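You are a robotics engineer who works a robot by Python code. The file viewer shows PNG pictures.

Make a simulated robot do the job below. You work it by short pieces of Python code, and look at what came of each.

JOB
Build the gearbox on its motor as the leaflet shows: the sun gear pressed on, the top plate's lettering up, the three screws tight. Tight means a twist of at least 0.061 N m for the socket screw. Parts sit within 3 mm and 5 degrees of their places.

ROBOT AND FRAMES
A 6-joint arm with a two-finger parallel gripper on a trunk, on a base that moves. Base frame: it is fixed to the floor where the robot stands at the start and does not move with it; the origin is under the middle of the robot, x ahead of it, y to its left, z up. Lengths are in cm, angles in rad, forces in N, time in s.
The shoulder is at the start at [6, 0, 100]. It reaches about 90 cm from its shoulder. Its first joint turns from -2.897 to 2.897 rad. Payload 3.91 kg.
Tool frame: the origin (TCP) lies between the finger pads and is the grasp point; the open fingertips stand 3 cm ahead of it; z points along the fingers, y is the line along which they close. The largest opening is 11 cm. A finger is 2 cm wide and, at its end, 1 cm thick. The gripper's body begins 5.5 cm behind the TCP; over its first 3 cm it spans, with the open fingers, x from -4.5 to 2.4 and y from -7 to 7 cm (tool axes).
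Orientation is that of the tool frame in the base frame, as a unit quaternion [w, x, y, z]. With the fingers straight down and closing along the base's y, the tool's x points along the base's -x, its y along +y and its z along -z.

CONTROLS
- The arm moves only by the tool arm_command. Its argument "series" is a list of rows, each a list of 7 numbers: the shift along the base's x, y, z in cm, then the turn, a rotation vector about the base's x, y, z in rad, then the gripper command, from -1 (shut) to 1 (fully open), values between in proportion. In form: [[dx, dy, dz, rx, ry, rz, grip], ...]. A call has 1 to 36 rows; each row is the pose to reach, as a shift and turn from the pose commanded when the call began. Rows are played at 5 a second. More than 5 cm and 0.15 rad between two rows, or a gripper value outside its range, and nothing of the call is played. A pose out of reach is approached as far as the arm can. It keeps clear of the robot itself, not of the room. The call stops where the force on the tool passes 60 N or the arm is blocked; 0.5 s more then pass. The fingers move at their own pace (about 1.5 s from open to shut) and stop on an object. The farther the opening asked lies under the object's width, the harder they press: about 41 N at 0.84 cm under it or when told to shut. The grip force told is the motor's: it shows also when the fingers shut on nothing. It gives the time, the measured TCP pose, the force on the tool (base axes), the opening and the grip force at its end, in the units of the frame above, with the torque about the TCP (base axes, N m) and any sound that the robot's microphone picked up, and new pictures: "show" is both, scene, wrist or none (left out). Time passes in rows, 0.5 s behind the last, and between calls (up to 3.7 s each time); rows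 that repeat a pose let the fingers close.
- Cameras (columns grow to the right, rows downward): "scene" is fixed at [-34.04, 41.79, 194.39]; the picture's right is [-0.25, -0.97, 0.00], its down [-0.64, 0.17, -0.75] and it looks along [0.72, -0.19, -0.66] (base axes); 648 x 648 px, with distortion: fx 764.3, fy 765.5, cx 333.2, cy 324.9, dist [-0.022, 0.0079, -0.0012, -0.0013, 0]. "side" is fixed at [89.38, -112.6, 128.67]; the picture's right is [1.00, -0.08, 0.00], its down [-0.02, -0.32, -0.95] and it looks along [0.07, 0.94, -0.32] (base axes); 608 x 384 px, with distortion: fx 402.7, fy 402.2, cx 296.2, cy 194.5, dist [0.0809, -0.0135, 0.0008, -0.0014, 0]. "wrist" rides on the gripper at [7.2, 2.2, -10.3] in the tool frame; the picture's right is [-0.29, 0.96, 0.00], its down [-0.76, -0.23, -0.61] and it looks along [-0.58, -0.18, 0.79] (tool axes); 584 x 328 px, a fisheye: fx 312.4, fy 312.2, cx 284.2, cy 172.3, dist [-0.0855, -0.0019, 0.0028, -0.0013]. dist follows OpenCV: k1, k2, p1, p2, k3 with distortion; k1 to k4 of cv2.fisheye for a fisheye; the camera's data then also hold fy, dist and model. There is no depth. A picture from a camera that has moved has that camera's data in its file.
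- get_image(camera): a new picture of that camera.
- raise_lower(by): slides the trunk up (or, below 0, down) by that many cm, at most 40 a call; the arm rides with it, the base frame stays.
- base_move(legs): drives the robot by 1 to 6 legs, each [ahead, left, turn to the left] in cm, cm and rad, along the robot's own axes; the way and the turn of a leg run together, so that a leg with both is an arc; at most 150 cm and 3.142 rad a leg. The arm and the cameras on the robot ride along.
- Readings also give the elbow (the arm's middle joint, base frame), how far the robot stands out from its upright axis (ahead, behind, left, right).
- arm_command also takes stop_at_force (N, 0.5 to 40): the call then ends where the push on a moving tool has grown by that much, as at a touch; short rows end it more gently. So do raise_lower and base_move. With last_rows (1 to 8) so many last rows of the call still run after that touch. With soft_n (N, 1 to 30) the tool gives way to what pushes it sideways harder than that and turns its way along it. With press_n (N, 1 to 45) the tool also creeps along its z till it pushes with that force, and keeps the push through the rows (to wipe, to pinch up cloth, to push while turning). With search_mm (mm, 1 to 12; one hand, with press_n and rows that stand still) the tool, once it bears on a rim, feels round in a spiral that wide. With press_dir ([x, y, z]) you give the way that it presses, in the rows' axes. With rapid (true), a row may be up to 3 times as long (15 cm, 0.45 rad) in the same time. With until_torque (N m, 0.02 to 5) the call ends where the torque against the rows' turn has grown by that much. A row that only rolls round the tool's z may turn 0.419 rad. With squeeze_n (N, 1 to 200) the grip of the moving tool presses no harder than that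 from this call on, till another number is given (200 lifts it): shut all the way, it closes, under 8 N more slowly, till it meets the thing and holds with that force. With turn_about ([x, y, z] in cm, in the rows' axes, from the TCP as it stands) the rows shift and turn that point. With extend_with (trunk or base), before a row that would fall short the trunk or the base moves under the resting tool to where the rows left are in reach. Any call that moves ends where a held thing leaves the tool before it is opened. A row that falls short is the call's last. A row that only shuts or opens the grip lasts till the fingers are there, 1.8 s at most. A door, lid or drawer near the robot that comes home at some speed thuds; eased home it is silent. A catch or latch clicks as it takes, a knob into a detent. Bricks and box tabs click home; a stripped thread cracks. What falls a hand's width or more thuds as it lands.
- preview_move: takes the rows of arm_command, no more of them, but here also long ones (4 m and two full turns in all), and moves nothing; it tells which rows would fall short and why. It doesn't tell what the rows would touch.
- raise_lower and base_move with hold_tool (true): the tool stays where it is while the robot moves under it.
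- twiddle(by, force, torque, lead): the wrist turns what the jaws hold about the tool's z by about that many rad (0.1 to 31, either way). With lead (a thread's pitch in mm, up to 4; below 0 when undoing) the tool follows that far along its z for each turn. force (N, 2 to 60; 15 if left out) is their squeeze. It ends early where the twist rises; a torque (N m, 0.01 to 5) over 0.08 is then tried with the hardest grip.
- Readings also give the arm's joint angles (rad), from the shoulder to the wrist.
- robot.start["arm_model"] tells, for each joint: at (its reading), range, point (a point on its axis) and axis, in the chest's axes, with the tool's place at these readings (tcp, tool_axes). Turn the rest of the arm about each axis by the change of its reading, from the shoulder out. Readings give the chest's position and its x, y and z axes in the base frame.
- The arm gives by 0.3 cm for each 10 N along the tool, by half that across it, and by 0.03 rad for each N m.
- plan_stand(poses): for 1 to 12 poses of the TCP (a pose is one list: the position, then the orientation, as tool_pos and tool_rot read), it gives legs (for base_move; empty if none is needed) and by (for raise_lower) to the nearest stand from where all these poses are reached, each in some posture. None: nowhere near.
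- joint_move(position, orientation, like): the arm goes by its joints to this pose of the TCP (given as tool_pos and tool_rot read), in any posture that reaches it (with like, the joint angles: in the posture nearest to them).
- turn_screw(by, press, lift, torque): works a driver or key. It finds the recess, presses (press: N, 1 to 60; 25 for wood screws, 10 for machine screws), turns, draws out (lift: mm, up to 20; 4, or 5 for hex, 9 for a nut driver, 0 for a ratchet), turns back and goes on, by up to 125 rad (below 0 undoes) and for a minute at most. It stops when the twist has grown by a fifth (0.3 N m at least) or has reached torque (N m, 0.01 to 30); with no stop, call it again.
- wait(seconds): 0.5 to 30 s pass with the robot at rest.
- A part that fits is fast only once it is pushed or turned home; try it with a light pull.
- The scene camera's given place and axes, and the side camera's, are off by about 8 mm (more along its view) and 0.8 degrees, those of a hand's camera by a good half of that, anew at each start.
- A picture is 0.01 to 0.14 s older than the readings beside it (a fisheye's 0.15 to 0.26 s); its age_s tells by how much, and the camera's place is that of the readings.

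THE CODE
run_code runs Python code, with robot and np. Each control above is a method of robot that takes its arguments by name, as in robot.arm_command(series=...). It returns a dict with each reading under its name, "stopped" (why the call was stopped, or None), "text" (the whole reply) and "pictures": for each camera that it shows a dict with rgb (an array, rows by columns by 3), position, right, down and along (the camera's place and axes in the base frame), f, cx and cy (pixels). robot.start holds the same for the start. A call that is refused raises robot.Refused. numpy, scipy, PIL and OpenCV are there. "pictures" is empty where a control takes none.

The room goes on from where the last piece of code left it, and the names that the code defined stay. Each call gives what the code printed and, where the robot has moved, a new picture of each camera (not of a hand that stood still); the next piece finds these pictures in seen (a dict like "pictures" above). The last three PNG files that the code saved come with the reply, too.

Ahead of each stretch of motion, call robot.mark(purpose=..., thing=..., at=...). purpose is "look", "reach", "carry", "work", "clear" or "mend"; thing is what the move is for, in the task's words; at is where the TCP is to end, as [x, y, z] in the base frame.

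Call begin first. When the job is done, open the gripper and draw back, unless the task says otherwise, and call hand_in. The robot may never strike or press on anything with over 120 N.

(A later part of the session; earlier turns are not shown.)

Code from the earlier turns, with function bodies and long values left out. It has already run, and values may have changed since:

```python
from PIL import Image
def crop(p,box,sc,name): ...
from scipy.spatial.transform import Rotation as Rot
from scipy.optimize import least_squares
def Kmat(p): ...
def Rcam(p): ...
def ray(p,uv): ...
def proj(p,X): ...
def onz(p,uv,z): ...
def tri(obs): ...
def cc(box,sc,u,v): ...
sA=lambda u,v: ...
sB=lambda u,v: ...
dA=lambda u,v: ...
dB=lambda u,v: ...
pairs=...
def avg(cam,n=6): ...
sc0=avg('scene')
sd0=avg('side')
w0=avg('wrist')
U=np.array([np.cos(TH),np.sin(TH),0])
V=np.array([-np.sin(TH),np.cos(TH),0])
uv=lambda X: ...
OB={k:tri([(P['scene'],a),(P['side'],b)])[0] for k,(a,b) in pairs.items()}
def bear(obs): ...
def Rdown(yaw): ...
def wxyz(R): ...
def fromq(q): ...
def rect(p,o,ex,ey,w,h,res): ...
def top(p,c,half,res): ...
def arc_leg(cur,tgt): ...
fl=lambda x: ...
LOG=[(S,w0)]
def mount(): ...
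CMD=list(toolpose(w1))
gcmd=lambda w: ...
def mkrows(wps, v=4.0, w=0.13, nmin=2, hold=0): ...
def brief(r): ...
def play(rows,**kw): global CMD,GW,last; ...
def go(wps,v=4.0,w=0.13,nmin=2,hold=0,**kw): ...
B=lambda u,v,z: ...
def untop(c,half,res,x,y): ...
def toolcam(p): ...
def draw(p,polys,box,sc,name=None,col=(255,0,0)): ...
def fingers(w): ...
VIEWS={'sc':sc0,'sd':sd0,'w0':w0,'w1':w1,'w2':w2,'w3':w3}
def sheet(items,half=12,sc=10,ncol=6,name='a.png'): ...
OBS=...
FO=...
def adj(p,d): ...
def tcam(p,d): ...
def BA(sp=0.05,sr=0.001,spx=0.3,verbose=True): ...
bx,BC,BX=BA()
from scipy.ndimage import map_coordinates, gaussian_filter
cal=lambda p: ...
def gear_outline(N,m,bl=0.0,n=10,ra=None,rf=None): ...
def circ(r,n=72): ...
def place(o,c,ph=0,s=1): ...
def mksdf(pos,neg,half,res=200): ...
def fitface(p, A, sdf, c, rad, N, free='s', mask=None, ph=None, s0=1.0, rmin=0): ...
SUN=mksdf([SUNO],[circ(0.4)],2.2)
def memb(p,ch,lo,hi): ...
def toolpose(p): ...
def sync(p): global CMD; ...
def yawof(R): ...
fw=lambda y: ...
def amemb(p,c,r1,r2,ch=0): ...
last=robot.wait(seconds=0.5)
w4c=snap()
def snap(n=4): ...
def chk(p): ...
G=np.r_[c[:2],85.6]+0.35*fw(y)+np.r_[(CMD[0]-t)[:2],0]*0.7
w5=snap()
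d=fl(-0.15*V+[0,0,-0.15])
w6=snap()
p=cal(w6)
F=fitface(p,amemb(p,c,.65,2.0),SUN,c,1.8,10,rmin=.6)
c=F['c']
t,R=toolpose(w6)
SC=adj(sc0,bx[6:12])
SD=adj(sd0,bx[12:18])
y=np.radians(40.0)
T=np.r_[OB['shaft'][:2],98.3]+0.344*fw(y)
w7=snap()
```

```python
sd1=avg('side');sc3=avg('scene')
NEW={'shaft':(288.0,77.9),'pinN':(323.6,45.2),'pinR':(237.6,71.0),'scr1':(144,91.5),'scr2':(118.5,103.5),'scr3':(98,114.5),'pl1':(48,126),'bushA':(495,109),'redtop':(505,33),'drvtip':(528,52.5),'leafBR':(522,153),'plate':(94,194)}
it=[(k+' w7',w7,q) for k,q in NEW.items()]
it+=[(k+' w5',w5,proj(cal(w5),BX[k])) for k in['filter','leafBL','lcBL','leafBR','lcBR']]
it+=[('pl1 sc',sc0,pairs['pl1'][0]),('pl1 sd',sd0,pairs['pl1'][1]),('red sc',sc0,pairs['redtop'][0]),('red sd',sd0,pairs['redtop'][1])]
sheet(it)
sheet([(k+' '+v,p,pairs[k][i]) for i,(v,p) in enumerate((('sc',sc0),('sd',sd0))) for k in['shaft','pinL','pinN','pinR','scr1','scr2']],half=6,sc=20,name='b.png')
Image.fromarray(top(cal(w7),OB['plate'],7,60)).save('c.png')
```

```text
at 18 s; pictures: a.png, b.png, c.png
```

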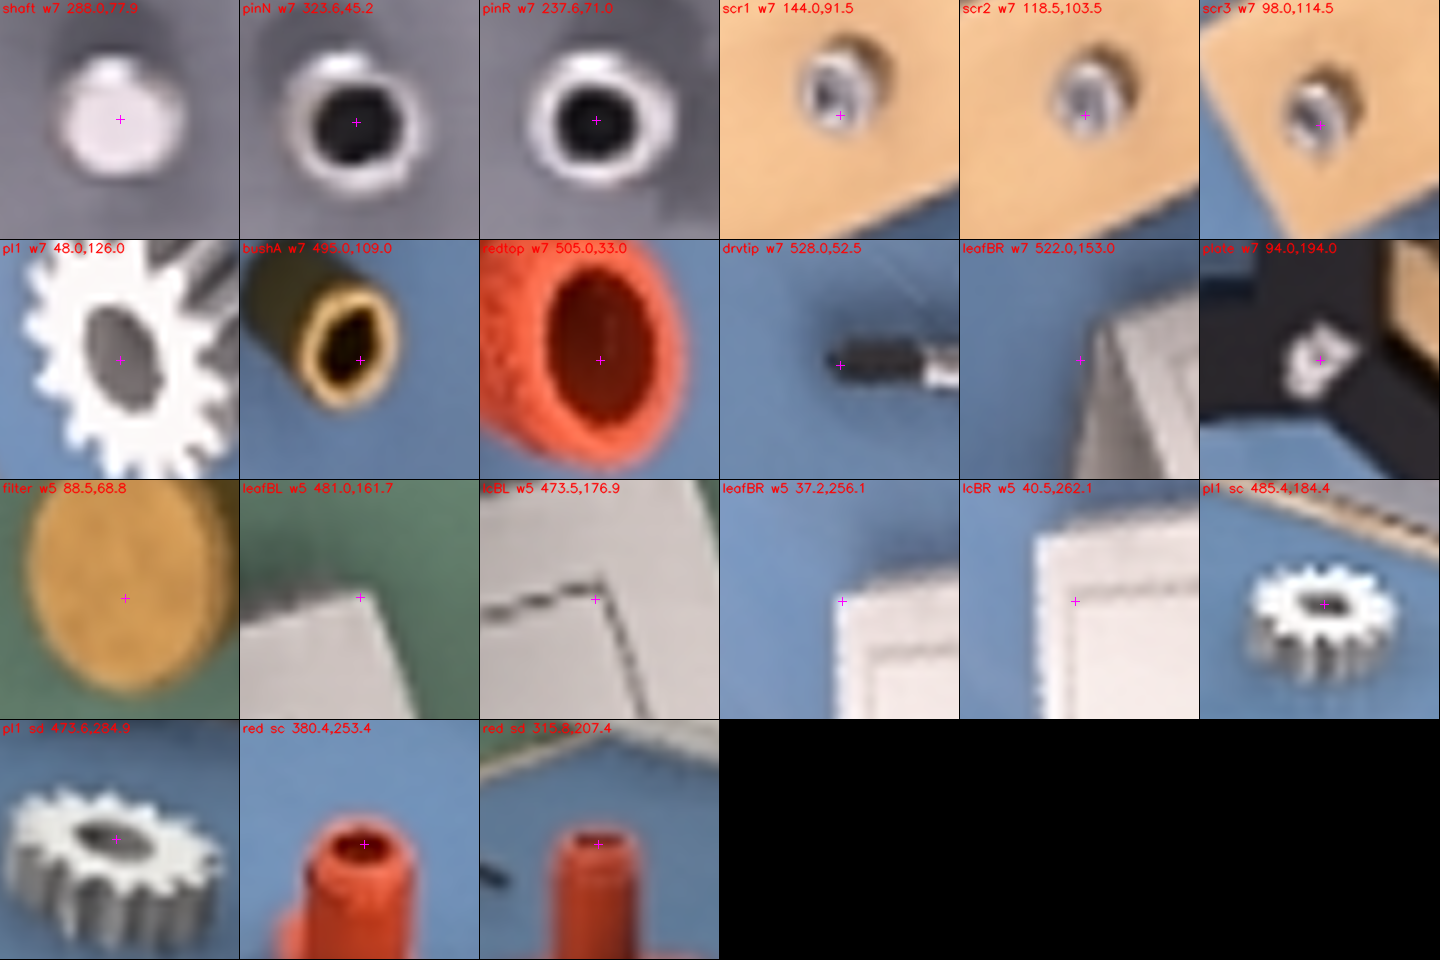

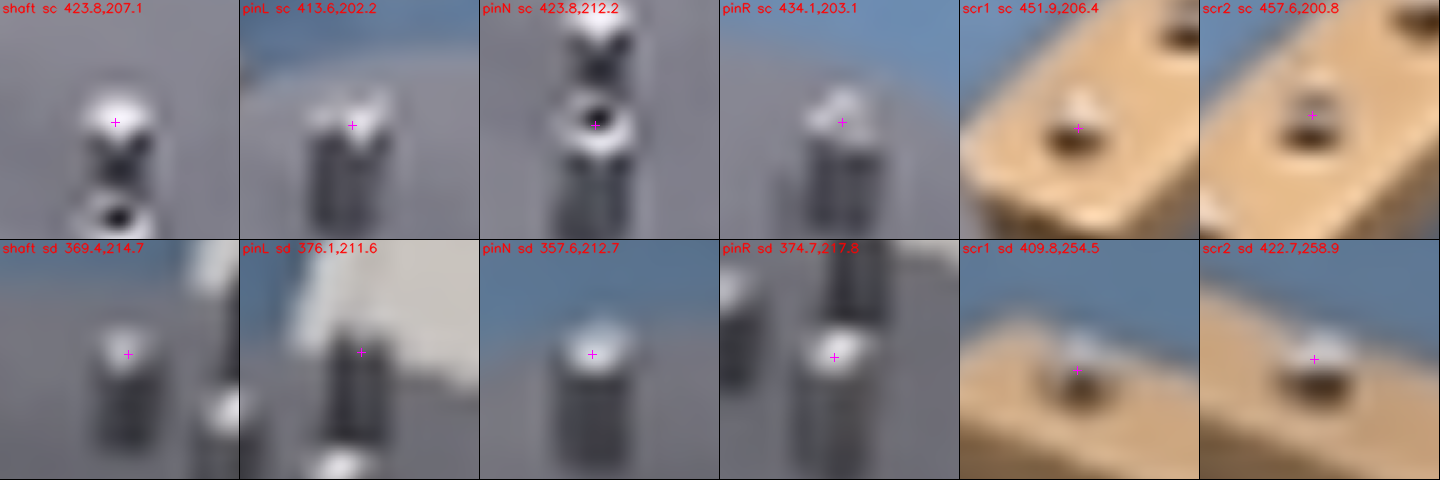

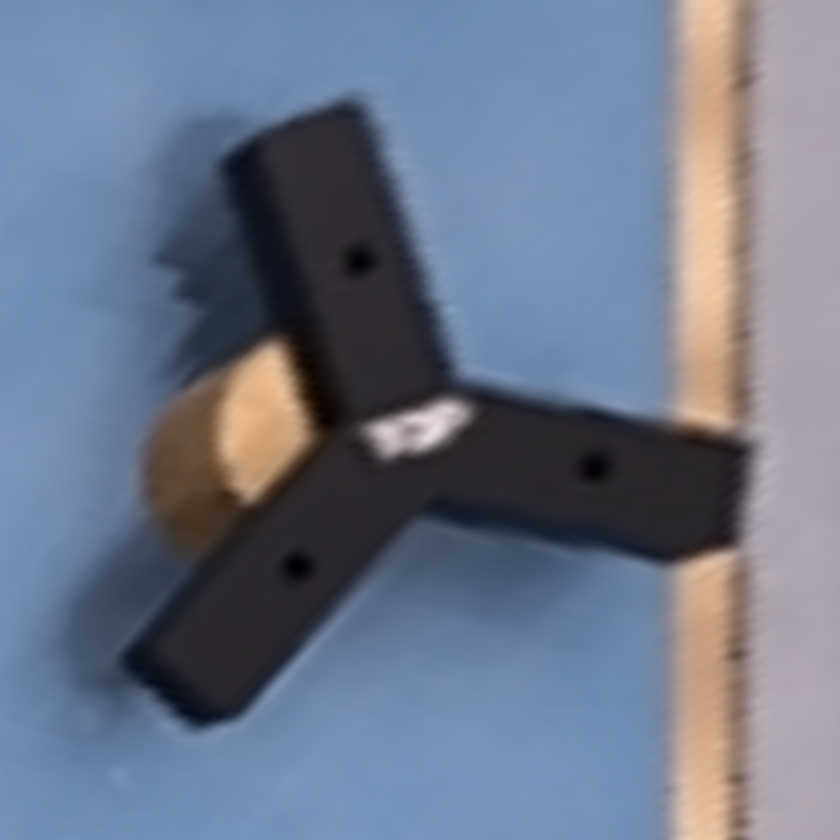

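```python
def add(k,**kw): OBS.setdefault(k,{}).update(kw)
add('shaft',w7=(288.0,78.8),sc=(423.9,206.8),sd=(369.3,214.3))
add('pinN',w7=(323.7,45.5),sc=(423.9,211.9),sd=(357.7,212.3))
add('pinR',w7=(237.6,71.3),sc=(434.7,202.7),sd=(374.8,217.3))
add('scr1',w7=(143.4,89.7),sc=(451.9,205.4),sd=(409.9,253.4))
add('scr2',w7=(118.7,102.4),sc=(457.6,200.1),sd=(422.9,258.0))
add('pl1',w7=(48.3,125.8),sc=(485.4,184.4),sd=(473.4,285.1))
add('bushA',w7=(494.0,107.7),w4=(10.1,241.5));add('redtop',w7=(505.1,31.7),sc=(380.1,253.5),sd=(315.8,207.0))
add('drvtip',w7=(526.9,52.2));add('leafBR',w7=(524.2,149.0),w5=(36.6,255.8),w4=(82.8,275.0))
add('filter',w5=(88.0,66.9));add('leafBL',w5=(481.3,161.0),w4=(553.1,95.6));add('lcBL',w5=(474.1,175.3),w4=(550.7,108.6));add('lcBR',w5=(40.1,261.7),w4=(87.5,280.3))
add('sun2',w4=proj(cal(w4c),np.array([87.6,33.87,83.41])),w5=proj(cal(w5),np.array([87.616,33.962,83.41])),sc=cc((205,290),10,281,489))
SAMEZ=[['bushA','bushB','bushC'],['pl1','pl2'],['sun','sun2'],['pinN','pinR'],['scr1','scr2'],['leafBL','leafBR'],['lcBL','lcBR']]
LOOSE={'w1':2,'w2':5,'w3':5}
FO+=[('w7',2.65,1,-1,cc((170,0),5,441,618))]
def BA(sp=0.06,sr=0.0015,spx=0.3,verbose=True):
    wv=[v for v in VIEWS if v[0]=='w' and any(v in o for o in OBS.values())]; ks=list(OBS)
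    x0=np.r_[np.zeros(18+3+6*len(wv)),np.concatenate([tri([(VIEWS[v],np.array(q)) for v,q in OBS[k].items()])[0] for k in ks])]
    x0[:21]=bx[:21]
    def un(x):
        C={'sc':adj(VIEWS['sc'],x[6:12]),'sd':adj(VIEWS['sd'],x[12:18])}
        for i,v in enumerate(wv):
            d=x[21+6*i:27+6*i];R=RC[v];C[v]=adj(VIEWS[v],x[:6]+np.r_[d[:3]@R,d[3:]@R])
        return C,dict(zip(ks,x[21+6*len(wv):].reshape(-1,3)))
    RC={v:Rcam(VIEWS[v]) for v in wv};L=np.array([LOOSE.get(v,1) for v in wv])[:,None]
    def f(x):
        C,X=un(x);r=[]
        for v in C:
            kk=[k for k in ks if v in OBS[k]]
            if kk: r.append(((proj(C[v],np.array([X[k] for k in kk]))-np.array([OBS[k][v] for k in kk]))/spx).ravel())
        tc=tcam(w0,x[:6])
        r.append(((proj(tc,np.array([[a*(1+x[18]),s*(w/2+x[19]),3+x[20]] for _,w,a,s,q in FO]))-np.array([o[4] for o in FO]))/0.7).ravel())
        r+= [x[:3]/.4,x[3:6]/.007,x[6:9]/.8,x[9:12]/.012,x[12:15]/.8,x[15:18]/.012,x[18:21]/np.array([.05,.08,.08]),(x[21:21+6*len(wv)].reshape(-1,6)/np.array([sp*1.3,sp*1.3,sp*.6]+[sr]*3)/L).ravel()]
        for g in SAMEZ: z=np.array([X[k][2] for k in g]); r.append((z-z.mean())/.01)
        return np.concatenate(r)
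    s=least_squares(f,x0,loss='soft_l1',f_scale=2,x_scale='jac'); C,X=un(s.x); sd=np.sqrt(np.diag(np.linalg.inv(s.jac.T@s.jac)))
    print('cost',s.cost,len(s.fun)-len(x0));print('wrist',s.x[:3],s.x[3:6]*1e3,sd[:3],sd[3:6]*1e3);print('sc',s.x[6:12],'sd',s.x[12:18],'fing',s.x[18:21],sd[18:21])
    for i,v in enumerate(wv): print(v,s.x[21+6*i:24+6*i],s.x[24+6*i:27+6*i]*1e3)
    for i,k in enumerate(ks):
        if verbose: print(k,X[k],sd[21+6*len(wv)+3*i:][:3],{v:np.round(proj(C[v],X[k])-q,1).tolist() for v,q in OBS[k].items()})
    return s.x,C,X
bx,BC,BX=BA();DW=bx[:6].copy();TC=tcam(w0,DW);print(TC['position'])
def tool_from(pc):
    R=Rot.from_matrix(Rcam(pc)@Rcam(TC).T); return pc['position']-R.apply(TC['position']),R
print(np.linalg.norm(BX['pinN']-BX['pinR'])/3**.5,[np.linalg.norm((BX[k]-BX['shaft'])[:2]) for k in('pinN','pinR')])
t,R=tool_from(BC['w7']);print(t,R.apply([0,0,1]))
t5,R5=tool_from(BC['w5']);print(t5,R5.inv().apply(BX['sun2']-t5))
h=onz(TC,cc((170,0),5,607,675),2.25);print(h,t+R.apply(h))
```

```text
cost 32.574225147934 137
wrist [-0.497 -0.231  0.732] [-3.15  -0.95  -1.468] [0.026 0.06  0.117] [2.153 1.5   1.315]
sc [ 0.57  -0.404  0.509 -0.007 -0.012 -0.005] sd [ 0.353  0.404  0.268 -0.001  0.005  0.003] fing [-0.05   0.071 -0.03 ] [0.015 0.028 0.081]
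w0 [ 0.015 -0.017  0.003] [-0.202 -0.386 -0.246]
w1 [-0.153  0.025  0.015] [ 0.526  2.471 -2.771]
w2 [-0.06  -0.083 -0.142] [ 0.807  0.334 -0.74 ]
w3 [-0.066  0.02   0.016] [-2.281  2.648 -0.251]
w4 [0.017 0.052 0.018] [-0.646 -1.157  1.536]
w5 [-0.003 -0.018 -0.019] [-0.133  0.962 -0.537]
w7 [ 0.002 -0.013  0.   ] [ 0.92   0.182 -0.567]
sun [91.883 29.939 83.358] [0.076 0.062 0.14 ] {'w1': [0.0, 0.0], 'w2': [-0.0, 0.0], 'w3': [-0.0, 0.0], 'sc': [-0.1, 0.1], 'sd': [-0.0, 0.4]}
filter [87.653 23.688 83.222] [0.074 0.062 0.137] {'w1': [-0.1, -0.0], 'w3': [-0.0, -0.1], 'sc': [-0.0, -0.1], 'w5': [0.1, 0.1]}
bushA [111.035   3.241  83.427] [0.085 0.076 0.126] {'w2': [0.1, -0.1], 'w3': [-0.0, 0.1], 'sc': [-0.1, 0.2], 'sd': [0.0, -0.1], 'w7': [-0.1, -0.2], 'w4': [-0.0, 0.3]}
bushB [91.242  2.467 83.427] [0.08  0.079 0.126] {'w1': [-0.1, 0.1], 'w3': [0.0, -0.1], 'sc': [-0.1, -0.0], 'sd': [0.1, 0.1]}
bushC [46.045 44.296 83.426] [0.099 0.086 0.126] {'w0': [-0.0, 0.1], 'w1': [0.1, 0.2], 'sc': [0.2, 0.1], 'sd': [0.1, -0.1]}
drvtip [102.591   4.51   82.521] [0.083 0.072 0.127] {'w2': [-0.0, -0.1], 'w3': [-0.0, 0.3], 'sc': [0.0, 0.4], 'sd': [0.2, 0.1], 'w7': [0.1, -0.1]}
lcBR [112.159  14.972  83.086] [0.112 0.077 0.132] {'w2': [-0.0, -0.1], 'w3': [-0.0, -0.0], 'w5': [-0.1, -0.1], 'w4': [0.1, 0.3]}
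lcBL [85.547 45.213 83.087] [0.075 0.09  0.132] {'w2': [-0.3, -0.2], 'w3': [0.1, -0.1], 'sc': [-0.1, 0.3], 'w5': [-0.1, -0.1], 'w4': [0.2, 0.2]}
leafBR [112.442  14.031  82.51 ] [0.089 0.071 0.128] {'w2': [-0.0, 0.4], 'w3': [0.1, -0.2], 'sc': [0.2, -0.1], 'sd': [-0.3, -0.0], 'w7': [0.1, 0.3], 'w5': [0.0, -0.1], 'w4': [-0.0, -0.3]}
leafBL [84.666 45.593 82.51 ] [0.074 0.086 0.129] {'w2': [0.3, 0.2], 'w3': [-0.2, 0.1], 'sc': [0.0, -0.3], 'sd': [0.0, -0.4], 'w5': [0.2, -0.2], 'w4': [-0.3, -0.0]}
pl2 [69.901 21.029 83.319] [0.09  0.07  0.136] {'w1': [-0.0, 0.0], 'sc': [-0.0, -0.0], 'sd': [-0.1, 0.0]}
sbase [72.352 30.995 85.984] [0.102 0.074 0.15 ] {'w1': [0.1, -0.3], 'sc': [-0.1, -0.3], 'sd': [0.1, -0.0]}
shaft [116.27  -18.217  90.028] [0.094 0.076 0.143] {'w7': [0.0, -0.1], 'sc': [-0.1, -0.2], 'sd': [0.2, 0.1]}
pinN [113.39  -17.256  90.386] [0.088 0.074 0.136] {'w7': [-0.0, 0.1], 'sc': [0.1, 0.3], 'sd': [-0.1, -0.3]}
pinR [116.812 -21.206  90.386] [0.095 0.077 0.136] {'w7': [0.0, -0.0], 'sc': [-0.1, -0.2], 'sd': [-0.0, 0.1]}
scr1 [123.497 -28.891  84.093] [0.113 0.093 0.138] {'w7': [0.0, 0.0], 'sc': [-0.0, 0.1], 'sd': [0.0, 0.1]}
scr2 [125.587 -31.286  84.092] [0.12  0.098 0.138] {'w7': [-0.1, 0.1], 'sc': [0.1, -0.1], 'sd': [-0.3, 0.1]}
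pl1 [132.15  -41.92   83.319] [0.138 0.119 0.136] {'w7': [0.1, -0.1], 'sc': [0.0, 0.1], 'sd': [0.2, -0.2]}
redtop [104.324  -3.61   86.94 ] [0.085 0.079 0.132] {'w7': [-0.0, 0.1], 'sc': [0.1, 0.0], 'sd': [-0.1, 0.0]}
sun2 [87.628 33.948 83.356] [0.072 0.061 0.14 ] {'w4': [0.0, -0.2], 'w5': [-0.0, 0.2], 'sc': [0.0, -0.0]}
[ 7.076  1.75  -9.505]
3.0173125087849235 [np.float64(3.0361553479621084), np.float64(3.0377981241666614)]
[116.867 -17.778  98.23 ] [ 0.001  0.001 -1.   ]
[87.732 34.271 85.768] [ 0.306 -0.177  2.41 ]
[ 0.32  -0.007  2.25 ] [116.627 -17.986  95.98 ]
at 18 s; pictures: none, as the robot has not moved
```

```python
def dark(p,X,r=0.3,it=4):
    g=p['rgb'].astype(float).mean(2);X=np.array(X,float)
    a=np.linspace(-r,r,31);gx,gy=np.meshgrid(a,a);k=gx**2+gy**2<r*r;o=np.c_[gx[k],gy[k]]
    for _ in range(it):
        v=map_coordinates(g,proj(p,place(o,X))[:,::-1].T,order=1);lo=v.min();th=lo+0.45*(np.percentile(v,80)-lo)
        w=np.clip((th-v)/(th-lo)*2,0,1);X[:2]+=w@o/w.sum()
    return X
PINZ=90.42
MOT={k:onz(BC['w7'],OBS[k]['w7'],z) for k,z in(('shaft',90.1),('pinN',PINZ),('pinR',PINZ))}
for k in('pinN','pinR'): print(MOT[k],dark(BC['w7'],MOT[k]))
print(MOT,[np.linalg.norm((MOT[k]-MOT['shaft'])[:2]) for k in('pinN','pinR')])
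SUNT=onz(TC,cc((170,0),5,607,675),2.29)
d=MOT['shaft']+[0,0,0.45]-(t+R.apply(SUNT+[0,0,1.3]));print(d)
go([(CMD[0]+d*[1,1,.6],None,None),(CMD[0]+d,None,None)],v=1.5,hold=2)
w8=snap();chk(w8);p=cal(w8);t,R=toolpose(w8)
e=[dark(p,MOT[k])-MOT[k] for k in('pinN','pinR')];print(e)
print('gear bottom->shaft',MOT['shaft']+np.mean(e,0)-(t+R.apply(SUNT+[0,0,1.3])))
draw(p,[place(circ(.4),MOT[k]) for k in MOT]+[place(circ(.4),t+R.apply(SUNT)),place(circ(5.85),MOT['shaft']-[0,0,1.15])],(160,0,420,220),5,'a.png');
crop(avg('side'),(335,175,405,240),14,'b.png')
```

```text
[113.38  -17.262  90.42 ] [113.384 -17.267  90.42 ]
[116.8   -21.206  90.42 ] [116.804 -21.208  90.42 ]
{'shaft': array([116.252, -18.228,  90.1  ]), 'pinN': array([113.38 , -17.262,  90.42 ]), 'pinR': array([116.8  , -21.206,  90.42 ])} [np.float64(3.029605670840839), np.float64(3.0280546455733766)]
[-0.398 -0.254 -4.09 ]
clock: 19.2 | tool_pos: [116.31, -18.2, 94.37] | tool_rot: [0.0, -0.342, 0.94, 0.0] | force: [0.0, -0.3, -0.3] | mean force: [-0.08, -0.23, -0.17] | moment: [0.02, -0.01, -0.03] | width: 2.65 | grip_force: 40.6 | joint angles: [0.761, 0.572, 0.0, 1.447, 0.0, 1.121, -0.728] | joints allow a turn about the tool's z of: [3.665, -2.269] | trunk travel left (down, up): [-44.0, 15.0] | stopped: None
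cam tool [116.304 -18.028  94.326] -cmd [-0.072  0.247  0.116] [-1.973  0.187 -1.559] | read-cmd [-0.067  0.075  0.16 ] [ 0.     0.    -0.248]
[array([-0.141, -0.011,  0.   ]), array([-0.143,  0.007,  0.   ])]
gear bottom->shaft [ 0.026  0.005 -0.636]
at 19 s; pictures: scene, wrist, side, a.png, b.png
```

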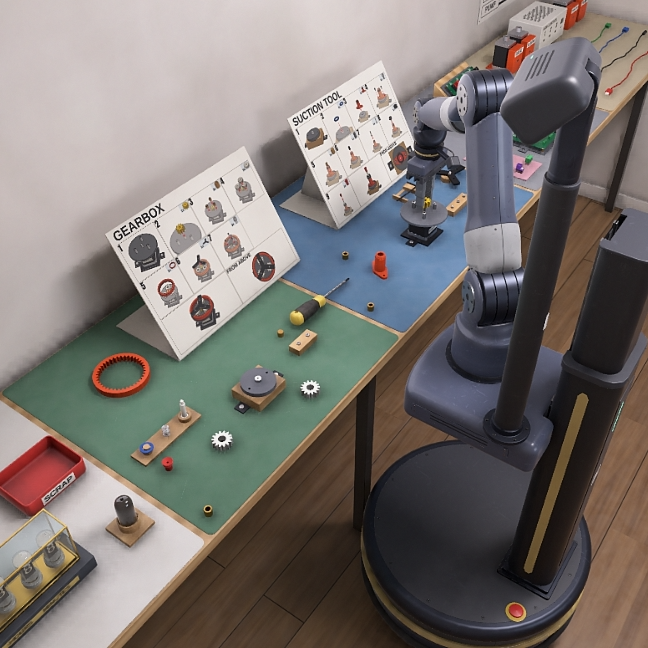

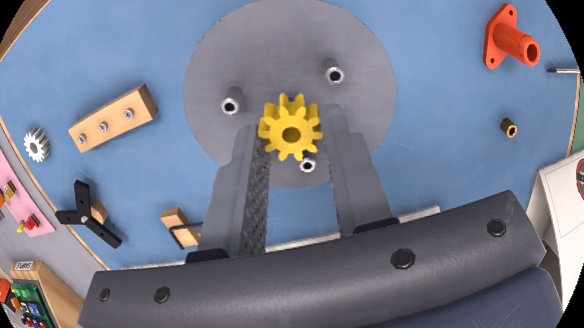

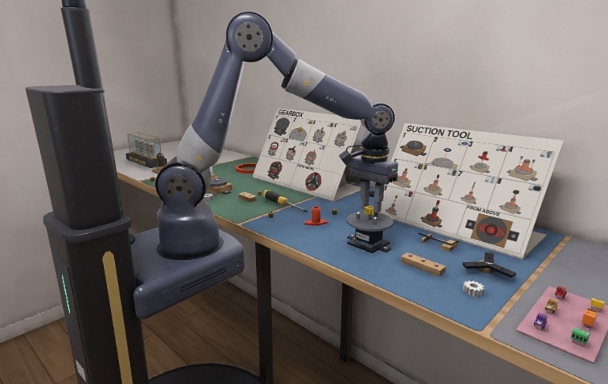

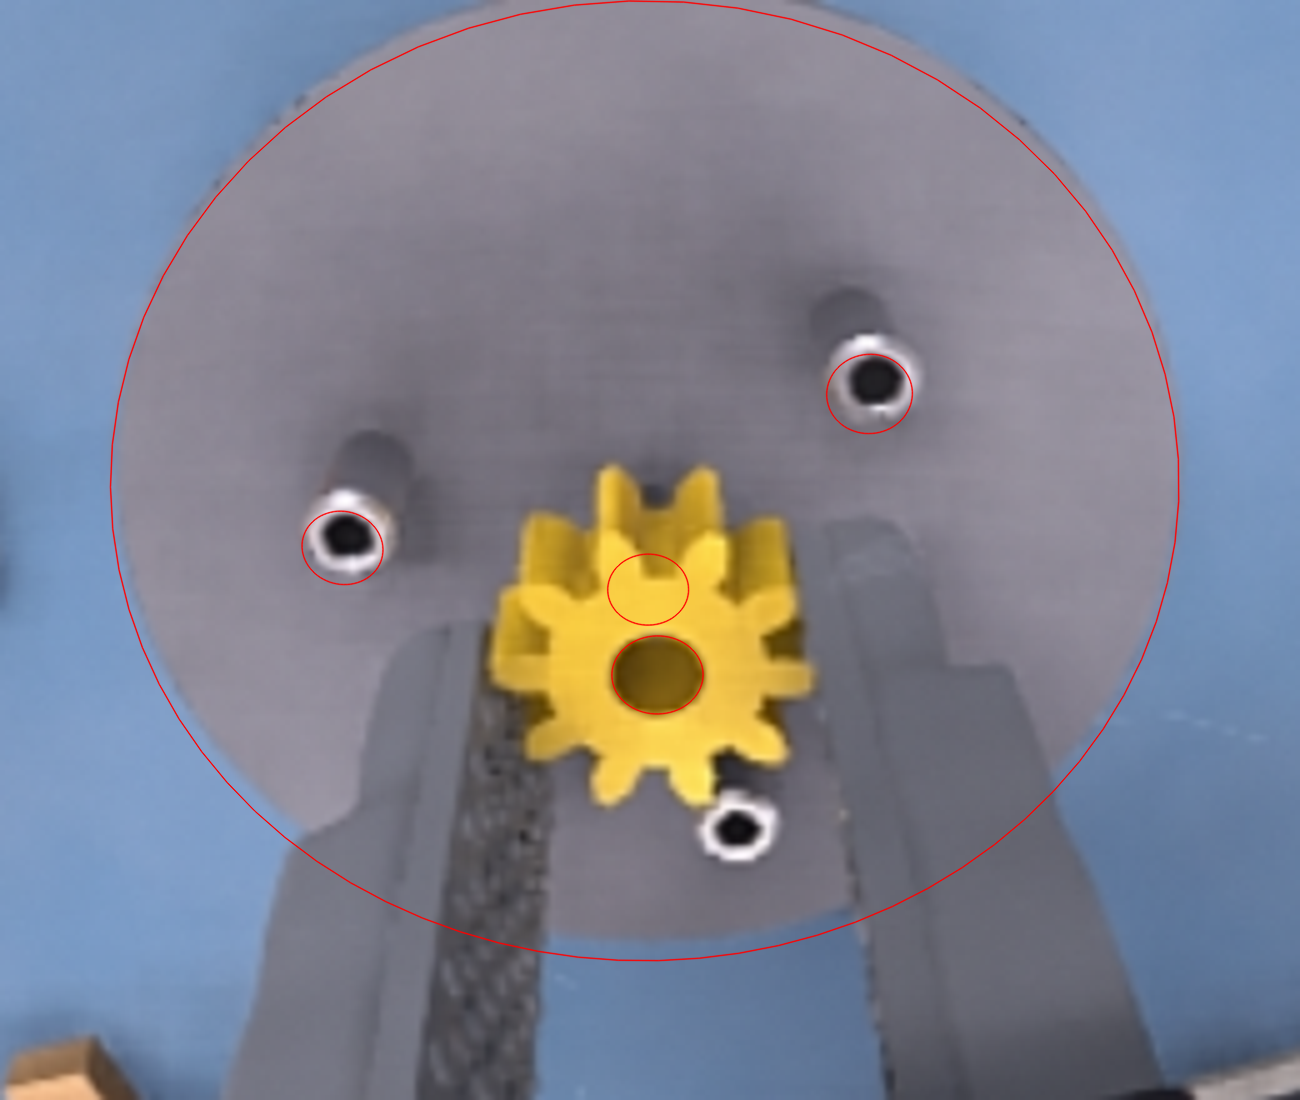

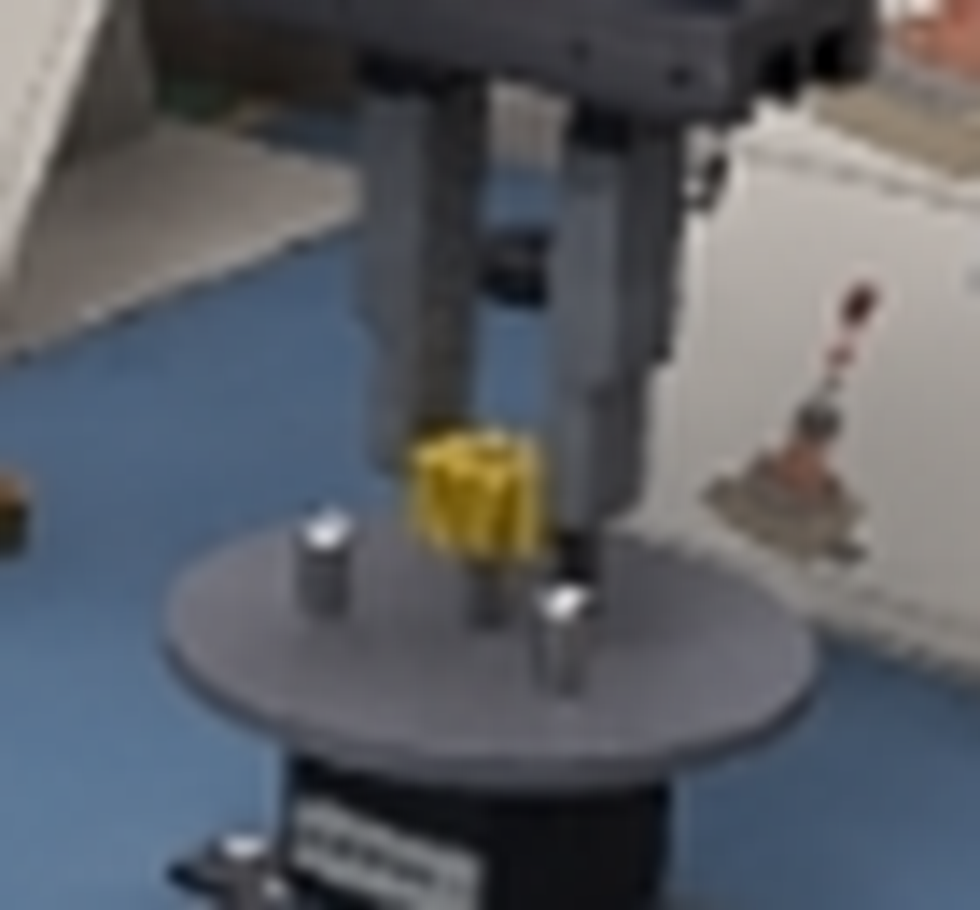

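```python
VIEWS['w8']=w8
pl=dark(p,onz(p,cc((160,0),5,737,829),PINZ))
P3=np.array([pl]+[dark(p,MOT[k]) for k in('pinN','pinR')]);cen=P3.mean(0);print(cen,np.linalg.norm(P3-cen,axis=1),np.degrees(np.arctan2(*(P3-cen)[:,1::-1].T)),MOT['shaft']+np.mean(e,0))
d=cen-(t+R.apply(SUNT+[0,0,1.3]));print(d)
assert np.linalg.norm(d[:2])<0.08
def state(r): return np.array(r['tool_pos']),fromq(r['tool_rot'])
rows=[[float(d[0]),float(d[1]),-z,0,0,0,-1] for z in np.arange(1,11)*0.19]
r=play(rows,stop_at_force=6)
```

```text
[116.087 -18.246  90.42 ] [3.018 3.01  3.007] [ 40.996 161.14  -79.07 ] [116.11 -18.23  90.1 ]
[ 0.003 -0.011 -0.316]
clock: 21.5 | tool_pos: [116.41, -18.06, 92.61] | tool_rot: [0.001, -0.342, 0.94, -0.001] | force: [2.0, -1.4, 2.9] | moment: [-0.02, -0.02, 0.02] | width: 2.65 | grip_force: 40.8 | joint angles: [0.759, 0.599, 0.0, 1.47, -0.002, 1.072, -0.728] | joints allow a turn about the tool's z of: [3.665, -2.269] | trunk travel left (down, up): [-44.0, 15.0] | stopped: None
at 22 s; pictures: scene, wrist, side
```

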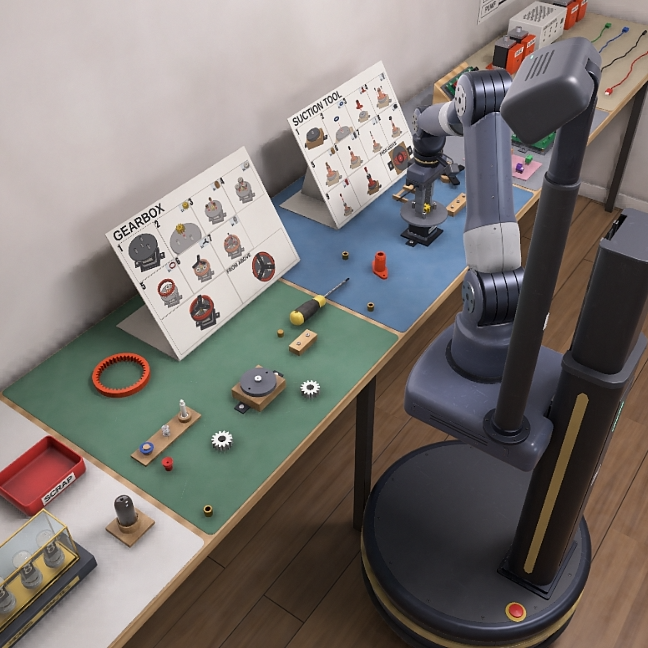

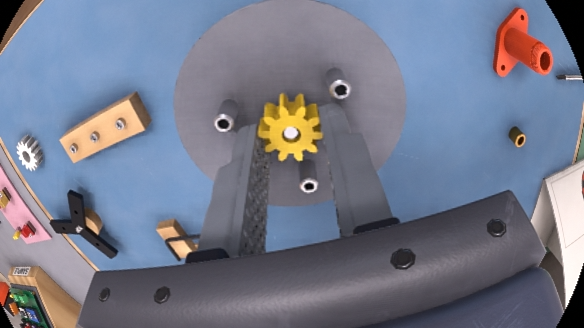

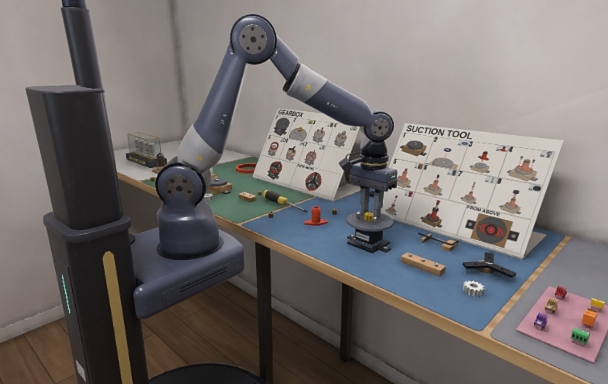

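```python
w9=snap();chk(w9)
robot.mark(purpose='work',thing='sun gear',at=fl(np.array(last['tool_pos'])-[0,0,0.2]))
r=play([[0,0,0,0,0,0,-1]]*6,press_n=30)
w10=snap();chk(w10)
Image.fromarray(np.hstack([draw(w,[],(240,70,350,200),6) for w in(w9,w10)])).save('a.png')
crop(avg('side'),(335,175,405,240),14,'b.png')
```

```text
cam tool [116.336 -17.964  92.521] -cmd [-0.044  0.322  0.211] [-0.338  0.082 -1.923] | read-cmd [0.03  0.226 0.3  ] [-1.195 -2.563 -0.248]
clock: 22.9 | tool_pos: [116.37, -18.05, 92.47] | tool_rot: [0.002, -0.341, 0.94, -0.002] | force: [-1.7, -0.4, 29.3] | mean force: [-0.52, -0.56, 23.5] | moment: [-0.05, 0.11, 0.01] | width: 2.65 | grip_force: 41.2 | joint angles: [0.759, 0.604, 0.0, 1.468, -0.002, 1.065, -0.726] | joints allow a turn about the tool's z of: [3.665, -2.269] | trunk travel left (down, up): [-44.0, 15.0] | heard: snap | stopped: None
cam tool [116.416 -18.017  92.462] -cmd [0.036 0.269 0.151] [-2.031 -4.929 -1.352] | read-cmd [-0.01   0.236  0.16 ] [-2.391 -5.127 -2.128]
at 23 s; pictures: scene, wrist, side, a.png, b.png
```

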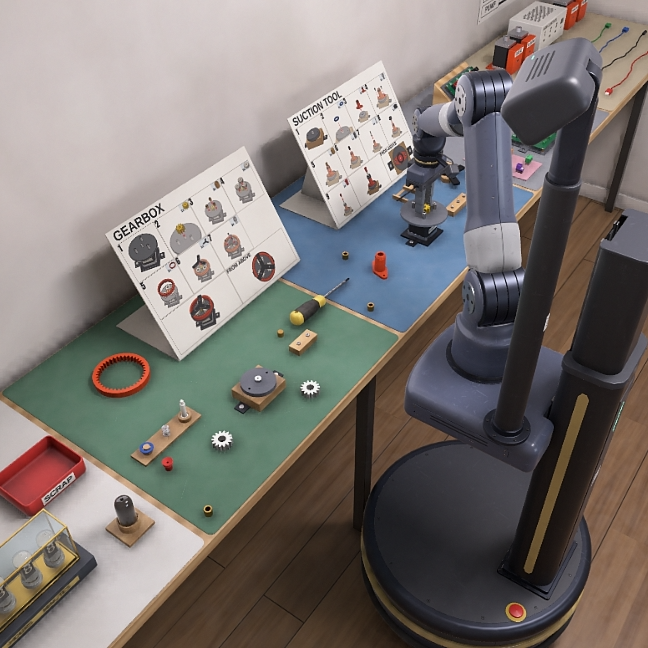

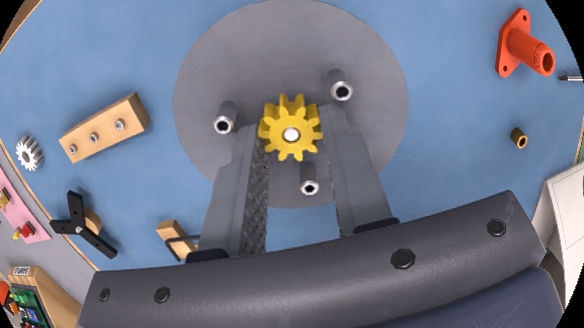

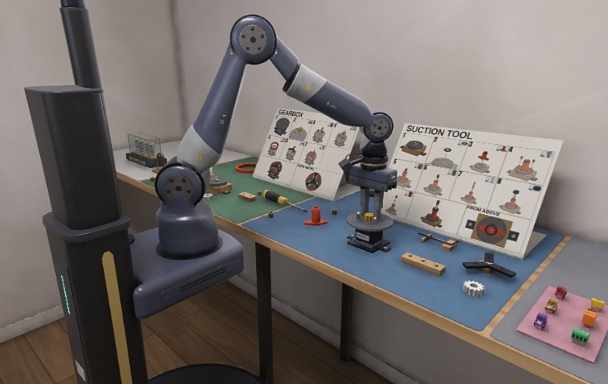

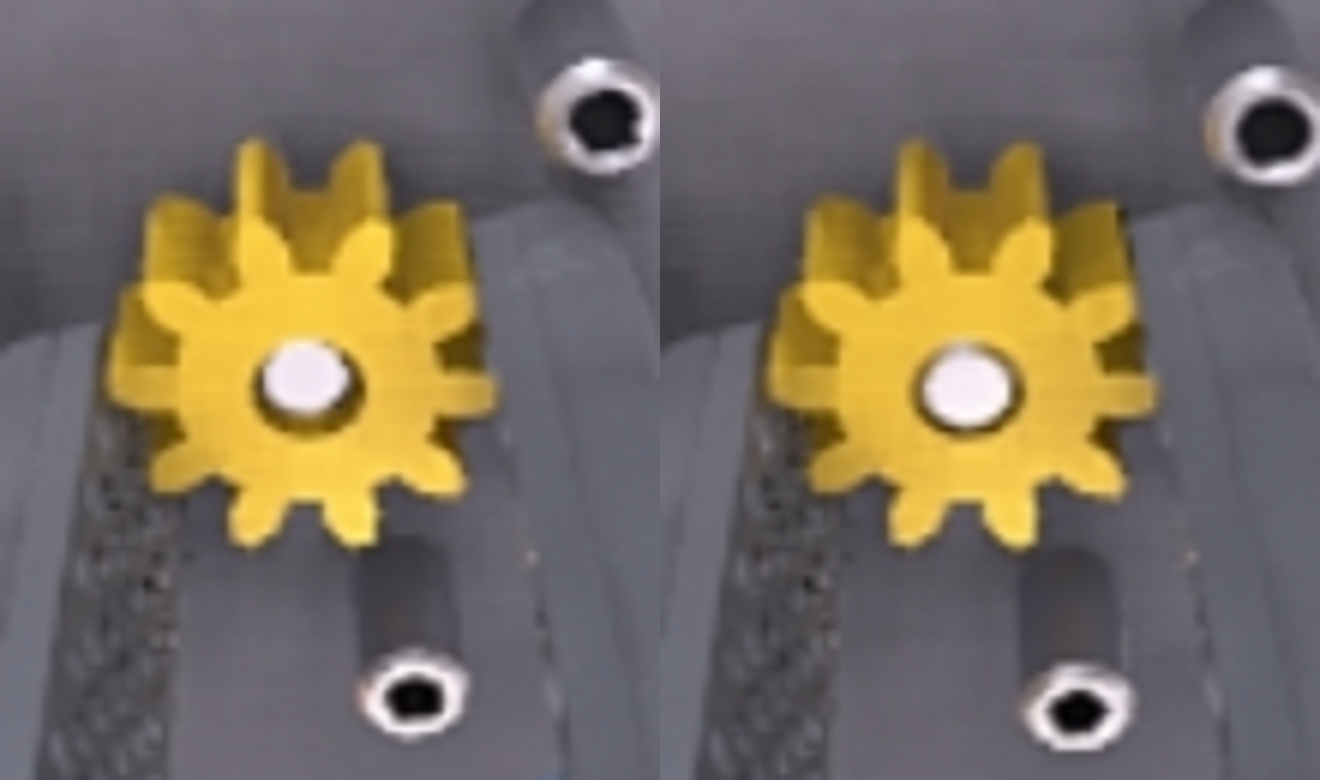

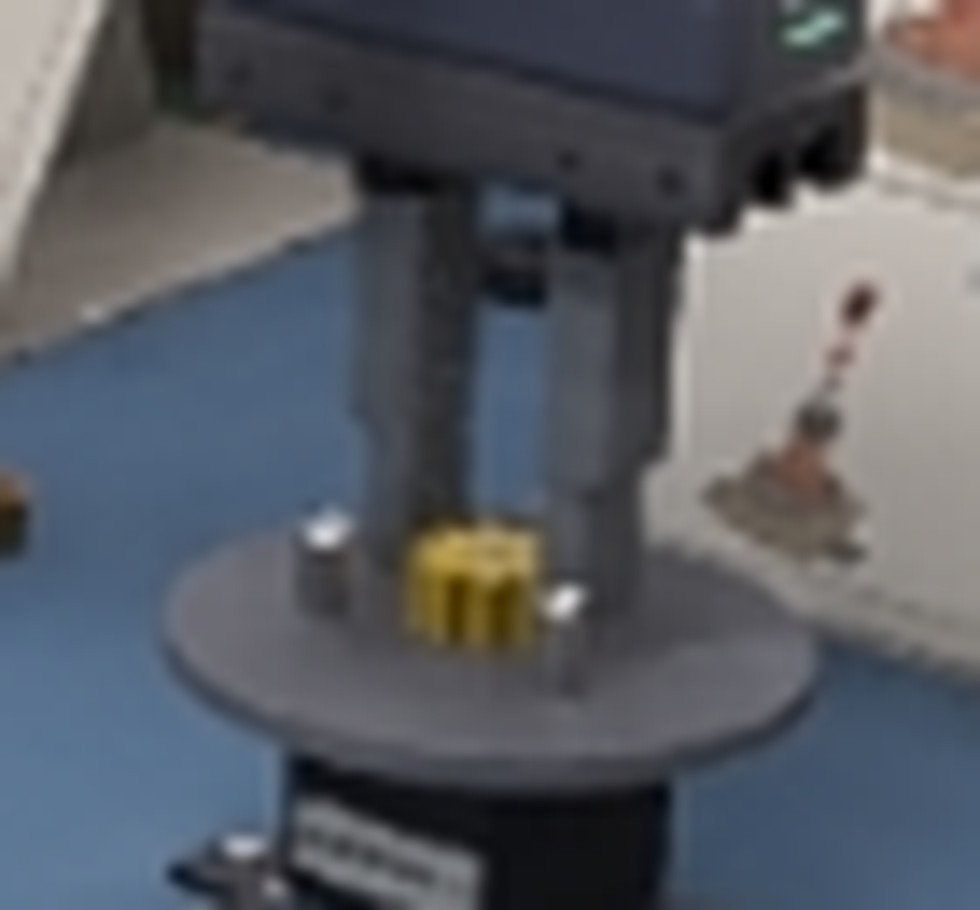

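```python
r=play([[0,0,0.2,0,0,0,-1]])
fz=r['force'][2]
if fz>2:
    dz=(fz+4.0)*0.03
    r=play([[0,0,float(dz*k),0,0,0,-1] for k in(.5,.85,1,1,1)])
```

```text
clock: 23.2 | tool_pos: [116.37, -18.05, 92.47] | tool_rot: [0.002, -0.341, 0.94, -0.002] | force: [-1.8, -1.1, 29.3] | moment: [-0.08, 0.1, 0.01] | width: 2.65 | grip_force: 40.7 | joint angles: [0.759, 0.604, 0.0, 1.468, -0.002, 1.065, -0.726] | joints allow a turn about the tool's z of: [3.665, -2.269] | trunk travel left (down, up): [-44.0, 15.0] | stopped: None
clock: 24.3 | tool_pos: [116.37, -18.05, 92.47] | tool_rot: [0.001, -0.341, 0.94, -0.001] | force: [1.5, -0.9, 0.5] | mean force: [1.35, -1.22, 1.2] | moment: [-0.05, -0.13, 0.05] | width: 2.65 | grip_force: 40.6 | joint angles: [0.759, 0.599, 0.0, 1.471, -0.002, 1.066, -0.728] | joints allow a turn about the tool's z of: [3.665, -2.269] | trunk travel left (down, up): [-44.0, 15.0] | stopped: None
at 24 s; pictures: scene, wrist, side
```

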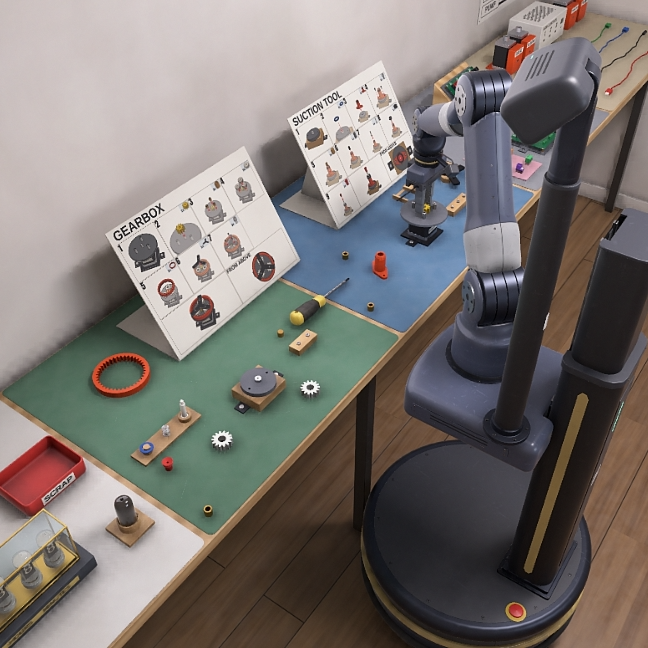

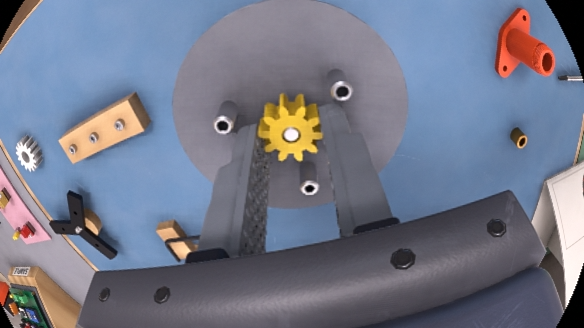

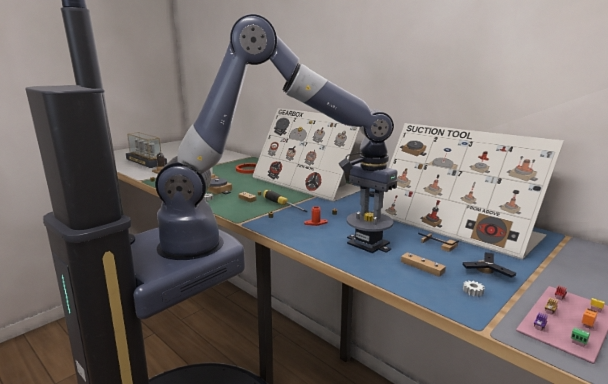

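```python
r=play([[0,0,0.12,0,0,0,-1]]+[[0,0,0.22,0,0,0,-1]]*3)
w11=snap();chk(w11);VIEWS['w11']=w11
```

```text
clock: 25.2 | tool_pos: [116.38, -18.06, 92.47] | tool_rot: [0.001, -0.341, 0.94, -0.001] | force: [-1.0, -0.7, -1.2] | mean force: [-1.32, -0.84, -1.83] | moment: [0.01, -0.14, 0.0] | width: 2.65 | grip_force: 41.7 | joint angles: [0.759, 0.6, 0.0, 1.47, -0.002, 1.07, -0.728] | joints allow a turn about the tool's z of: [3.665, -2.269] | trunk travel left (down, up): [-44.0, 15.0] | stopped: None
cam tool [116.508 -17.913  92.39 ] -cmd [ 0.128  0.373 -1.34 ] [-1.374 -0.125 -1.773] | read-cmd [-0.     0.226 -1.259] [-1.195 -2.564 -2.128]
at 25 s; pictures: scene, wrist, side
```

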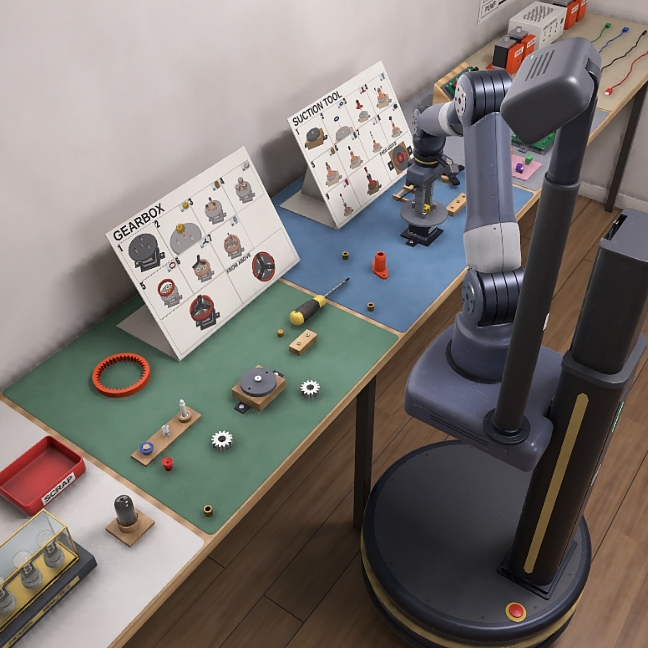

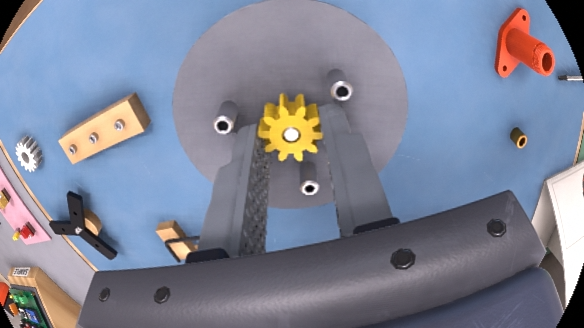

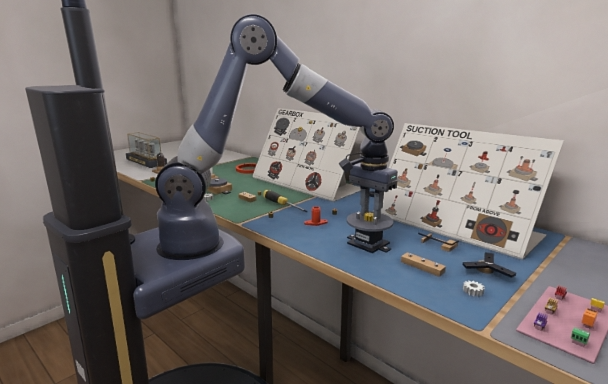

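```python
CMD[0]=np.r_[CMD[0][:2]+[0,0.2],92.57]
def setgrip(w,n=1,d=(0,0,0),**kw): return play([fl(d)+[0,0,0,gcmd(w)]]*n,**kw)
def brief(r): print(' | '.join(l for l in r['text'].split('\n') if not l.startswith(('elbow','stands','chest','robot x','joints allow','trunk t'))), '| stopped:',r['stopped'])
robot.mark(purpose='clear',thing='sun gear',at=fl(CMD[0]+[0,0,3]))
setgrip(3.4)
robot.mark(purpose='reach',thing='first bush',at=fl(np.r_[BX['bushA'][:2],85.65]))
YL,YN,YR=np.radians([41.0,-19.0,101.0])
H=np.r_[BX['bushA'][:2],88.8]
go([(CMD[0]+[0,0,2.5],None,None),(B(81,-81,96),None,None),(H+[0,0,3],Rdown(YL),None),(H,None,None)],v=3.5,hold=2)
wa=snap();chk(wa);p=cal(wa)
BUSH=mksdf([circ(.68)],[circ(.45)],1.5)
F=fitface(p,amemb(p,BX['bushA'],.56,1.3),BUSH,BX['bushA'],1.0,1,ph=0);print(F)
F=fitface(p,amemb(p,F['c'],.56,1.3),BUSH,F['c'],1.0,1,ph=0);print(F);c=F['c']
def around(p,c,h): q=proj(p,c).astype(int); return (q[0]-h,q[1]-h,q[0]+h,q[1]+h)
draw(p,[place(circ(.68),c),place(circ(.45),c),place(circ(.68),c-[0,0,1.35])],around(p,c,30),14,'a.png');
t,R=toolpose(wa);print(R.inv().apply(c-t))
```

```text
clock: 25.8 | tool_pos: [116.33, -18.02, 92.6] | tool_rot: [0.004, -0.342, 0.94, 0.004] | force: [0.4, -0.6, 0.2] | mean force: [-0.74, -0.2, -0.63] | moment: [-0.02, 0.01, 0.02] | width: 3.36 | grip_force: 0.1 | joint angles: [0.763, 0.599, 0.0, 1.471, 0.009, 1.068, -0.737] | stopped: None
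clock: 28.5 | tool_pos: [111.1, 3.19, 88.68] | tool_rot: [0.003, -0.348, 0.937, 0.001] | force: [-0.6, 0.8, -0.2] | mean force: [0.36, -0.19, -0.02] | moment: [0.02, 0.01, 0.03] | width: 3.36 | grip_force: 0.1 | joint angles: [0.279, 0.648, 0.0, 1.534, 0.002, 0.955, -0.264] | stopped: None
cam tool [111.301   3.323  88.534] -cmd [ 0.266  0.082 -0.266] [ 4.367 -3.981 -6.641] | read-cmd [ 0.065 -0.051 -0.12 ] [ 3.976 -4.922 -4.367]
{'c': array([111.141,   3.22 ,  83.427]), 'ph': np.float64(6.27058659157793), 'deg': np.float64(359.28), 's': np.float64(1.07), 'off': np.float64(-0.014), 'blur': np.float64(0.31), 'rms': np.float64(0.06)}
{'c': array([111.142,   3.22 ,  83.427]), 'ph': np.float64(6.277334884197825), 'deg': np.float64(359.66), 's': np.float64(1.0681), 'off': np.float64(-0.025), 'blur': np.float64(0.36), 'rms': np.float64(0.052)}
[0.218 0.022 5.106]
at 29 s; pictures: scene, wrist, side, a.png
```

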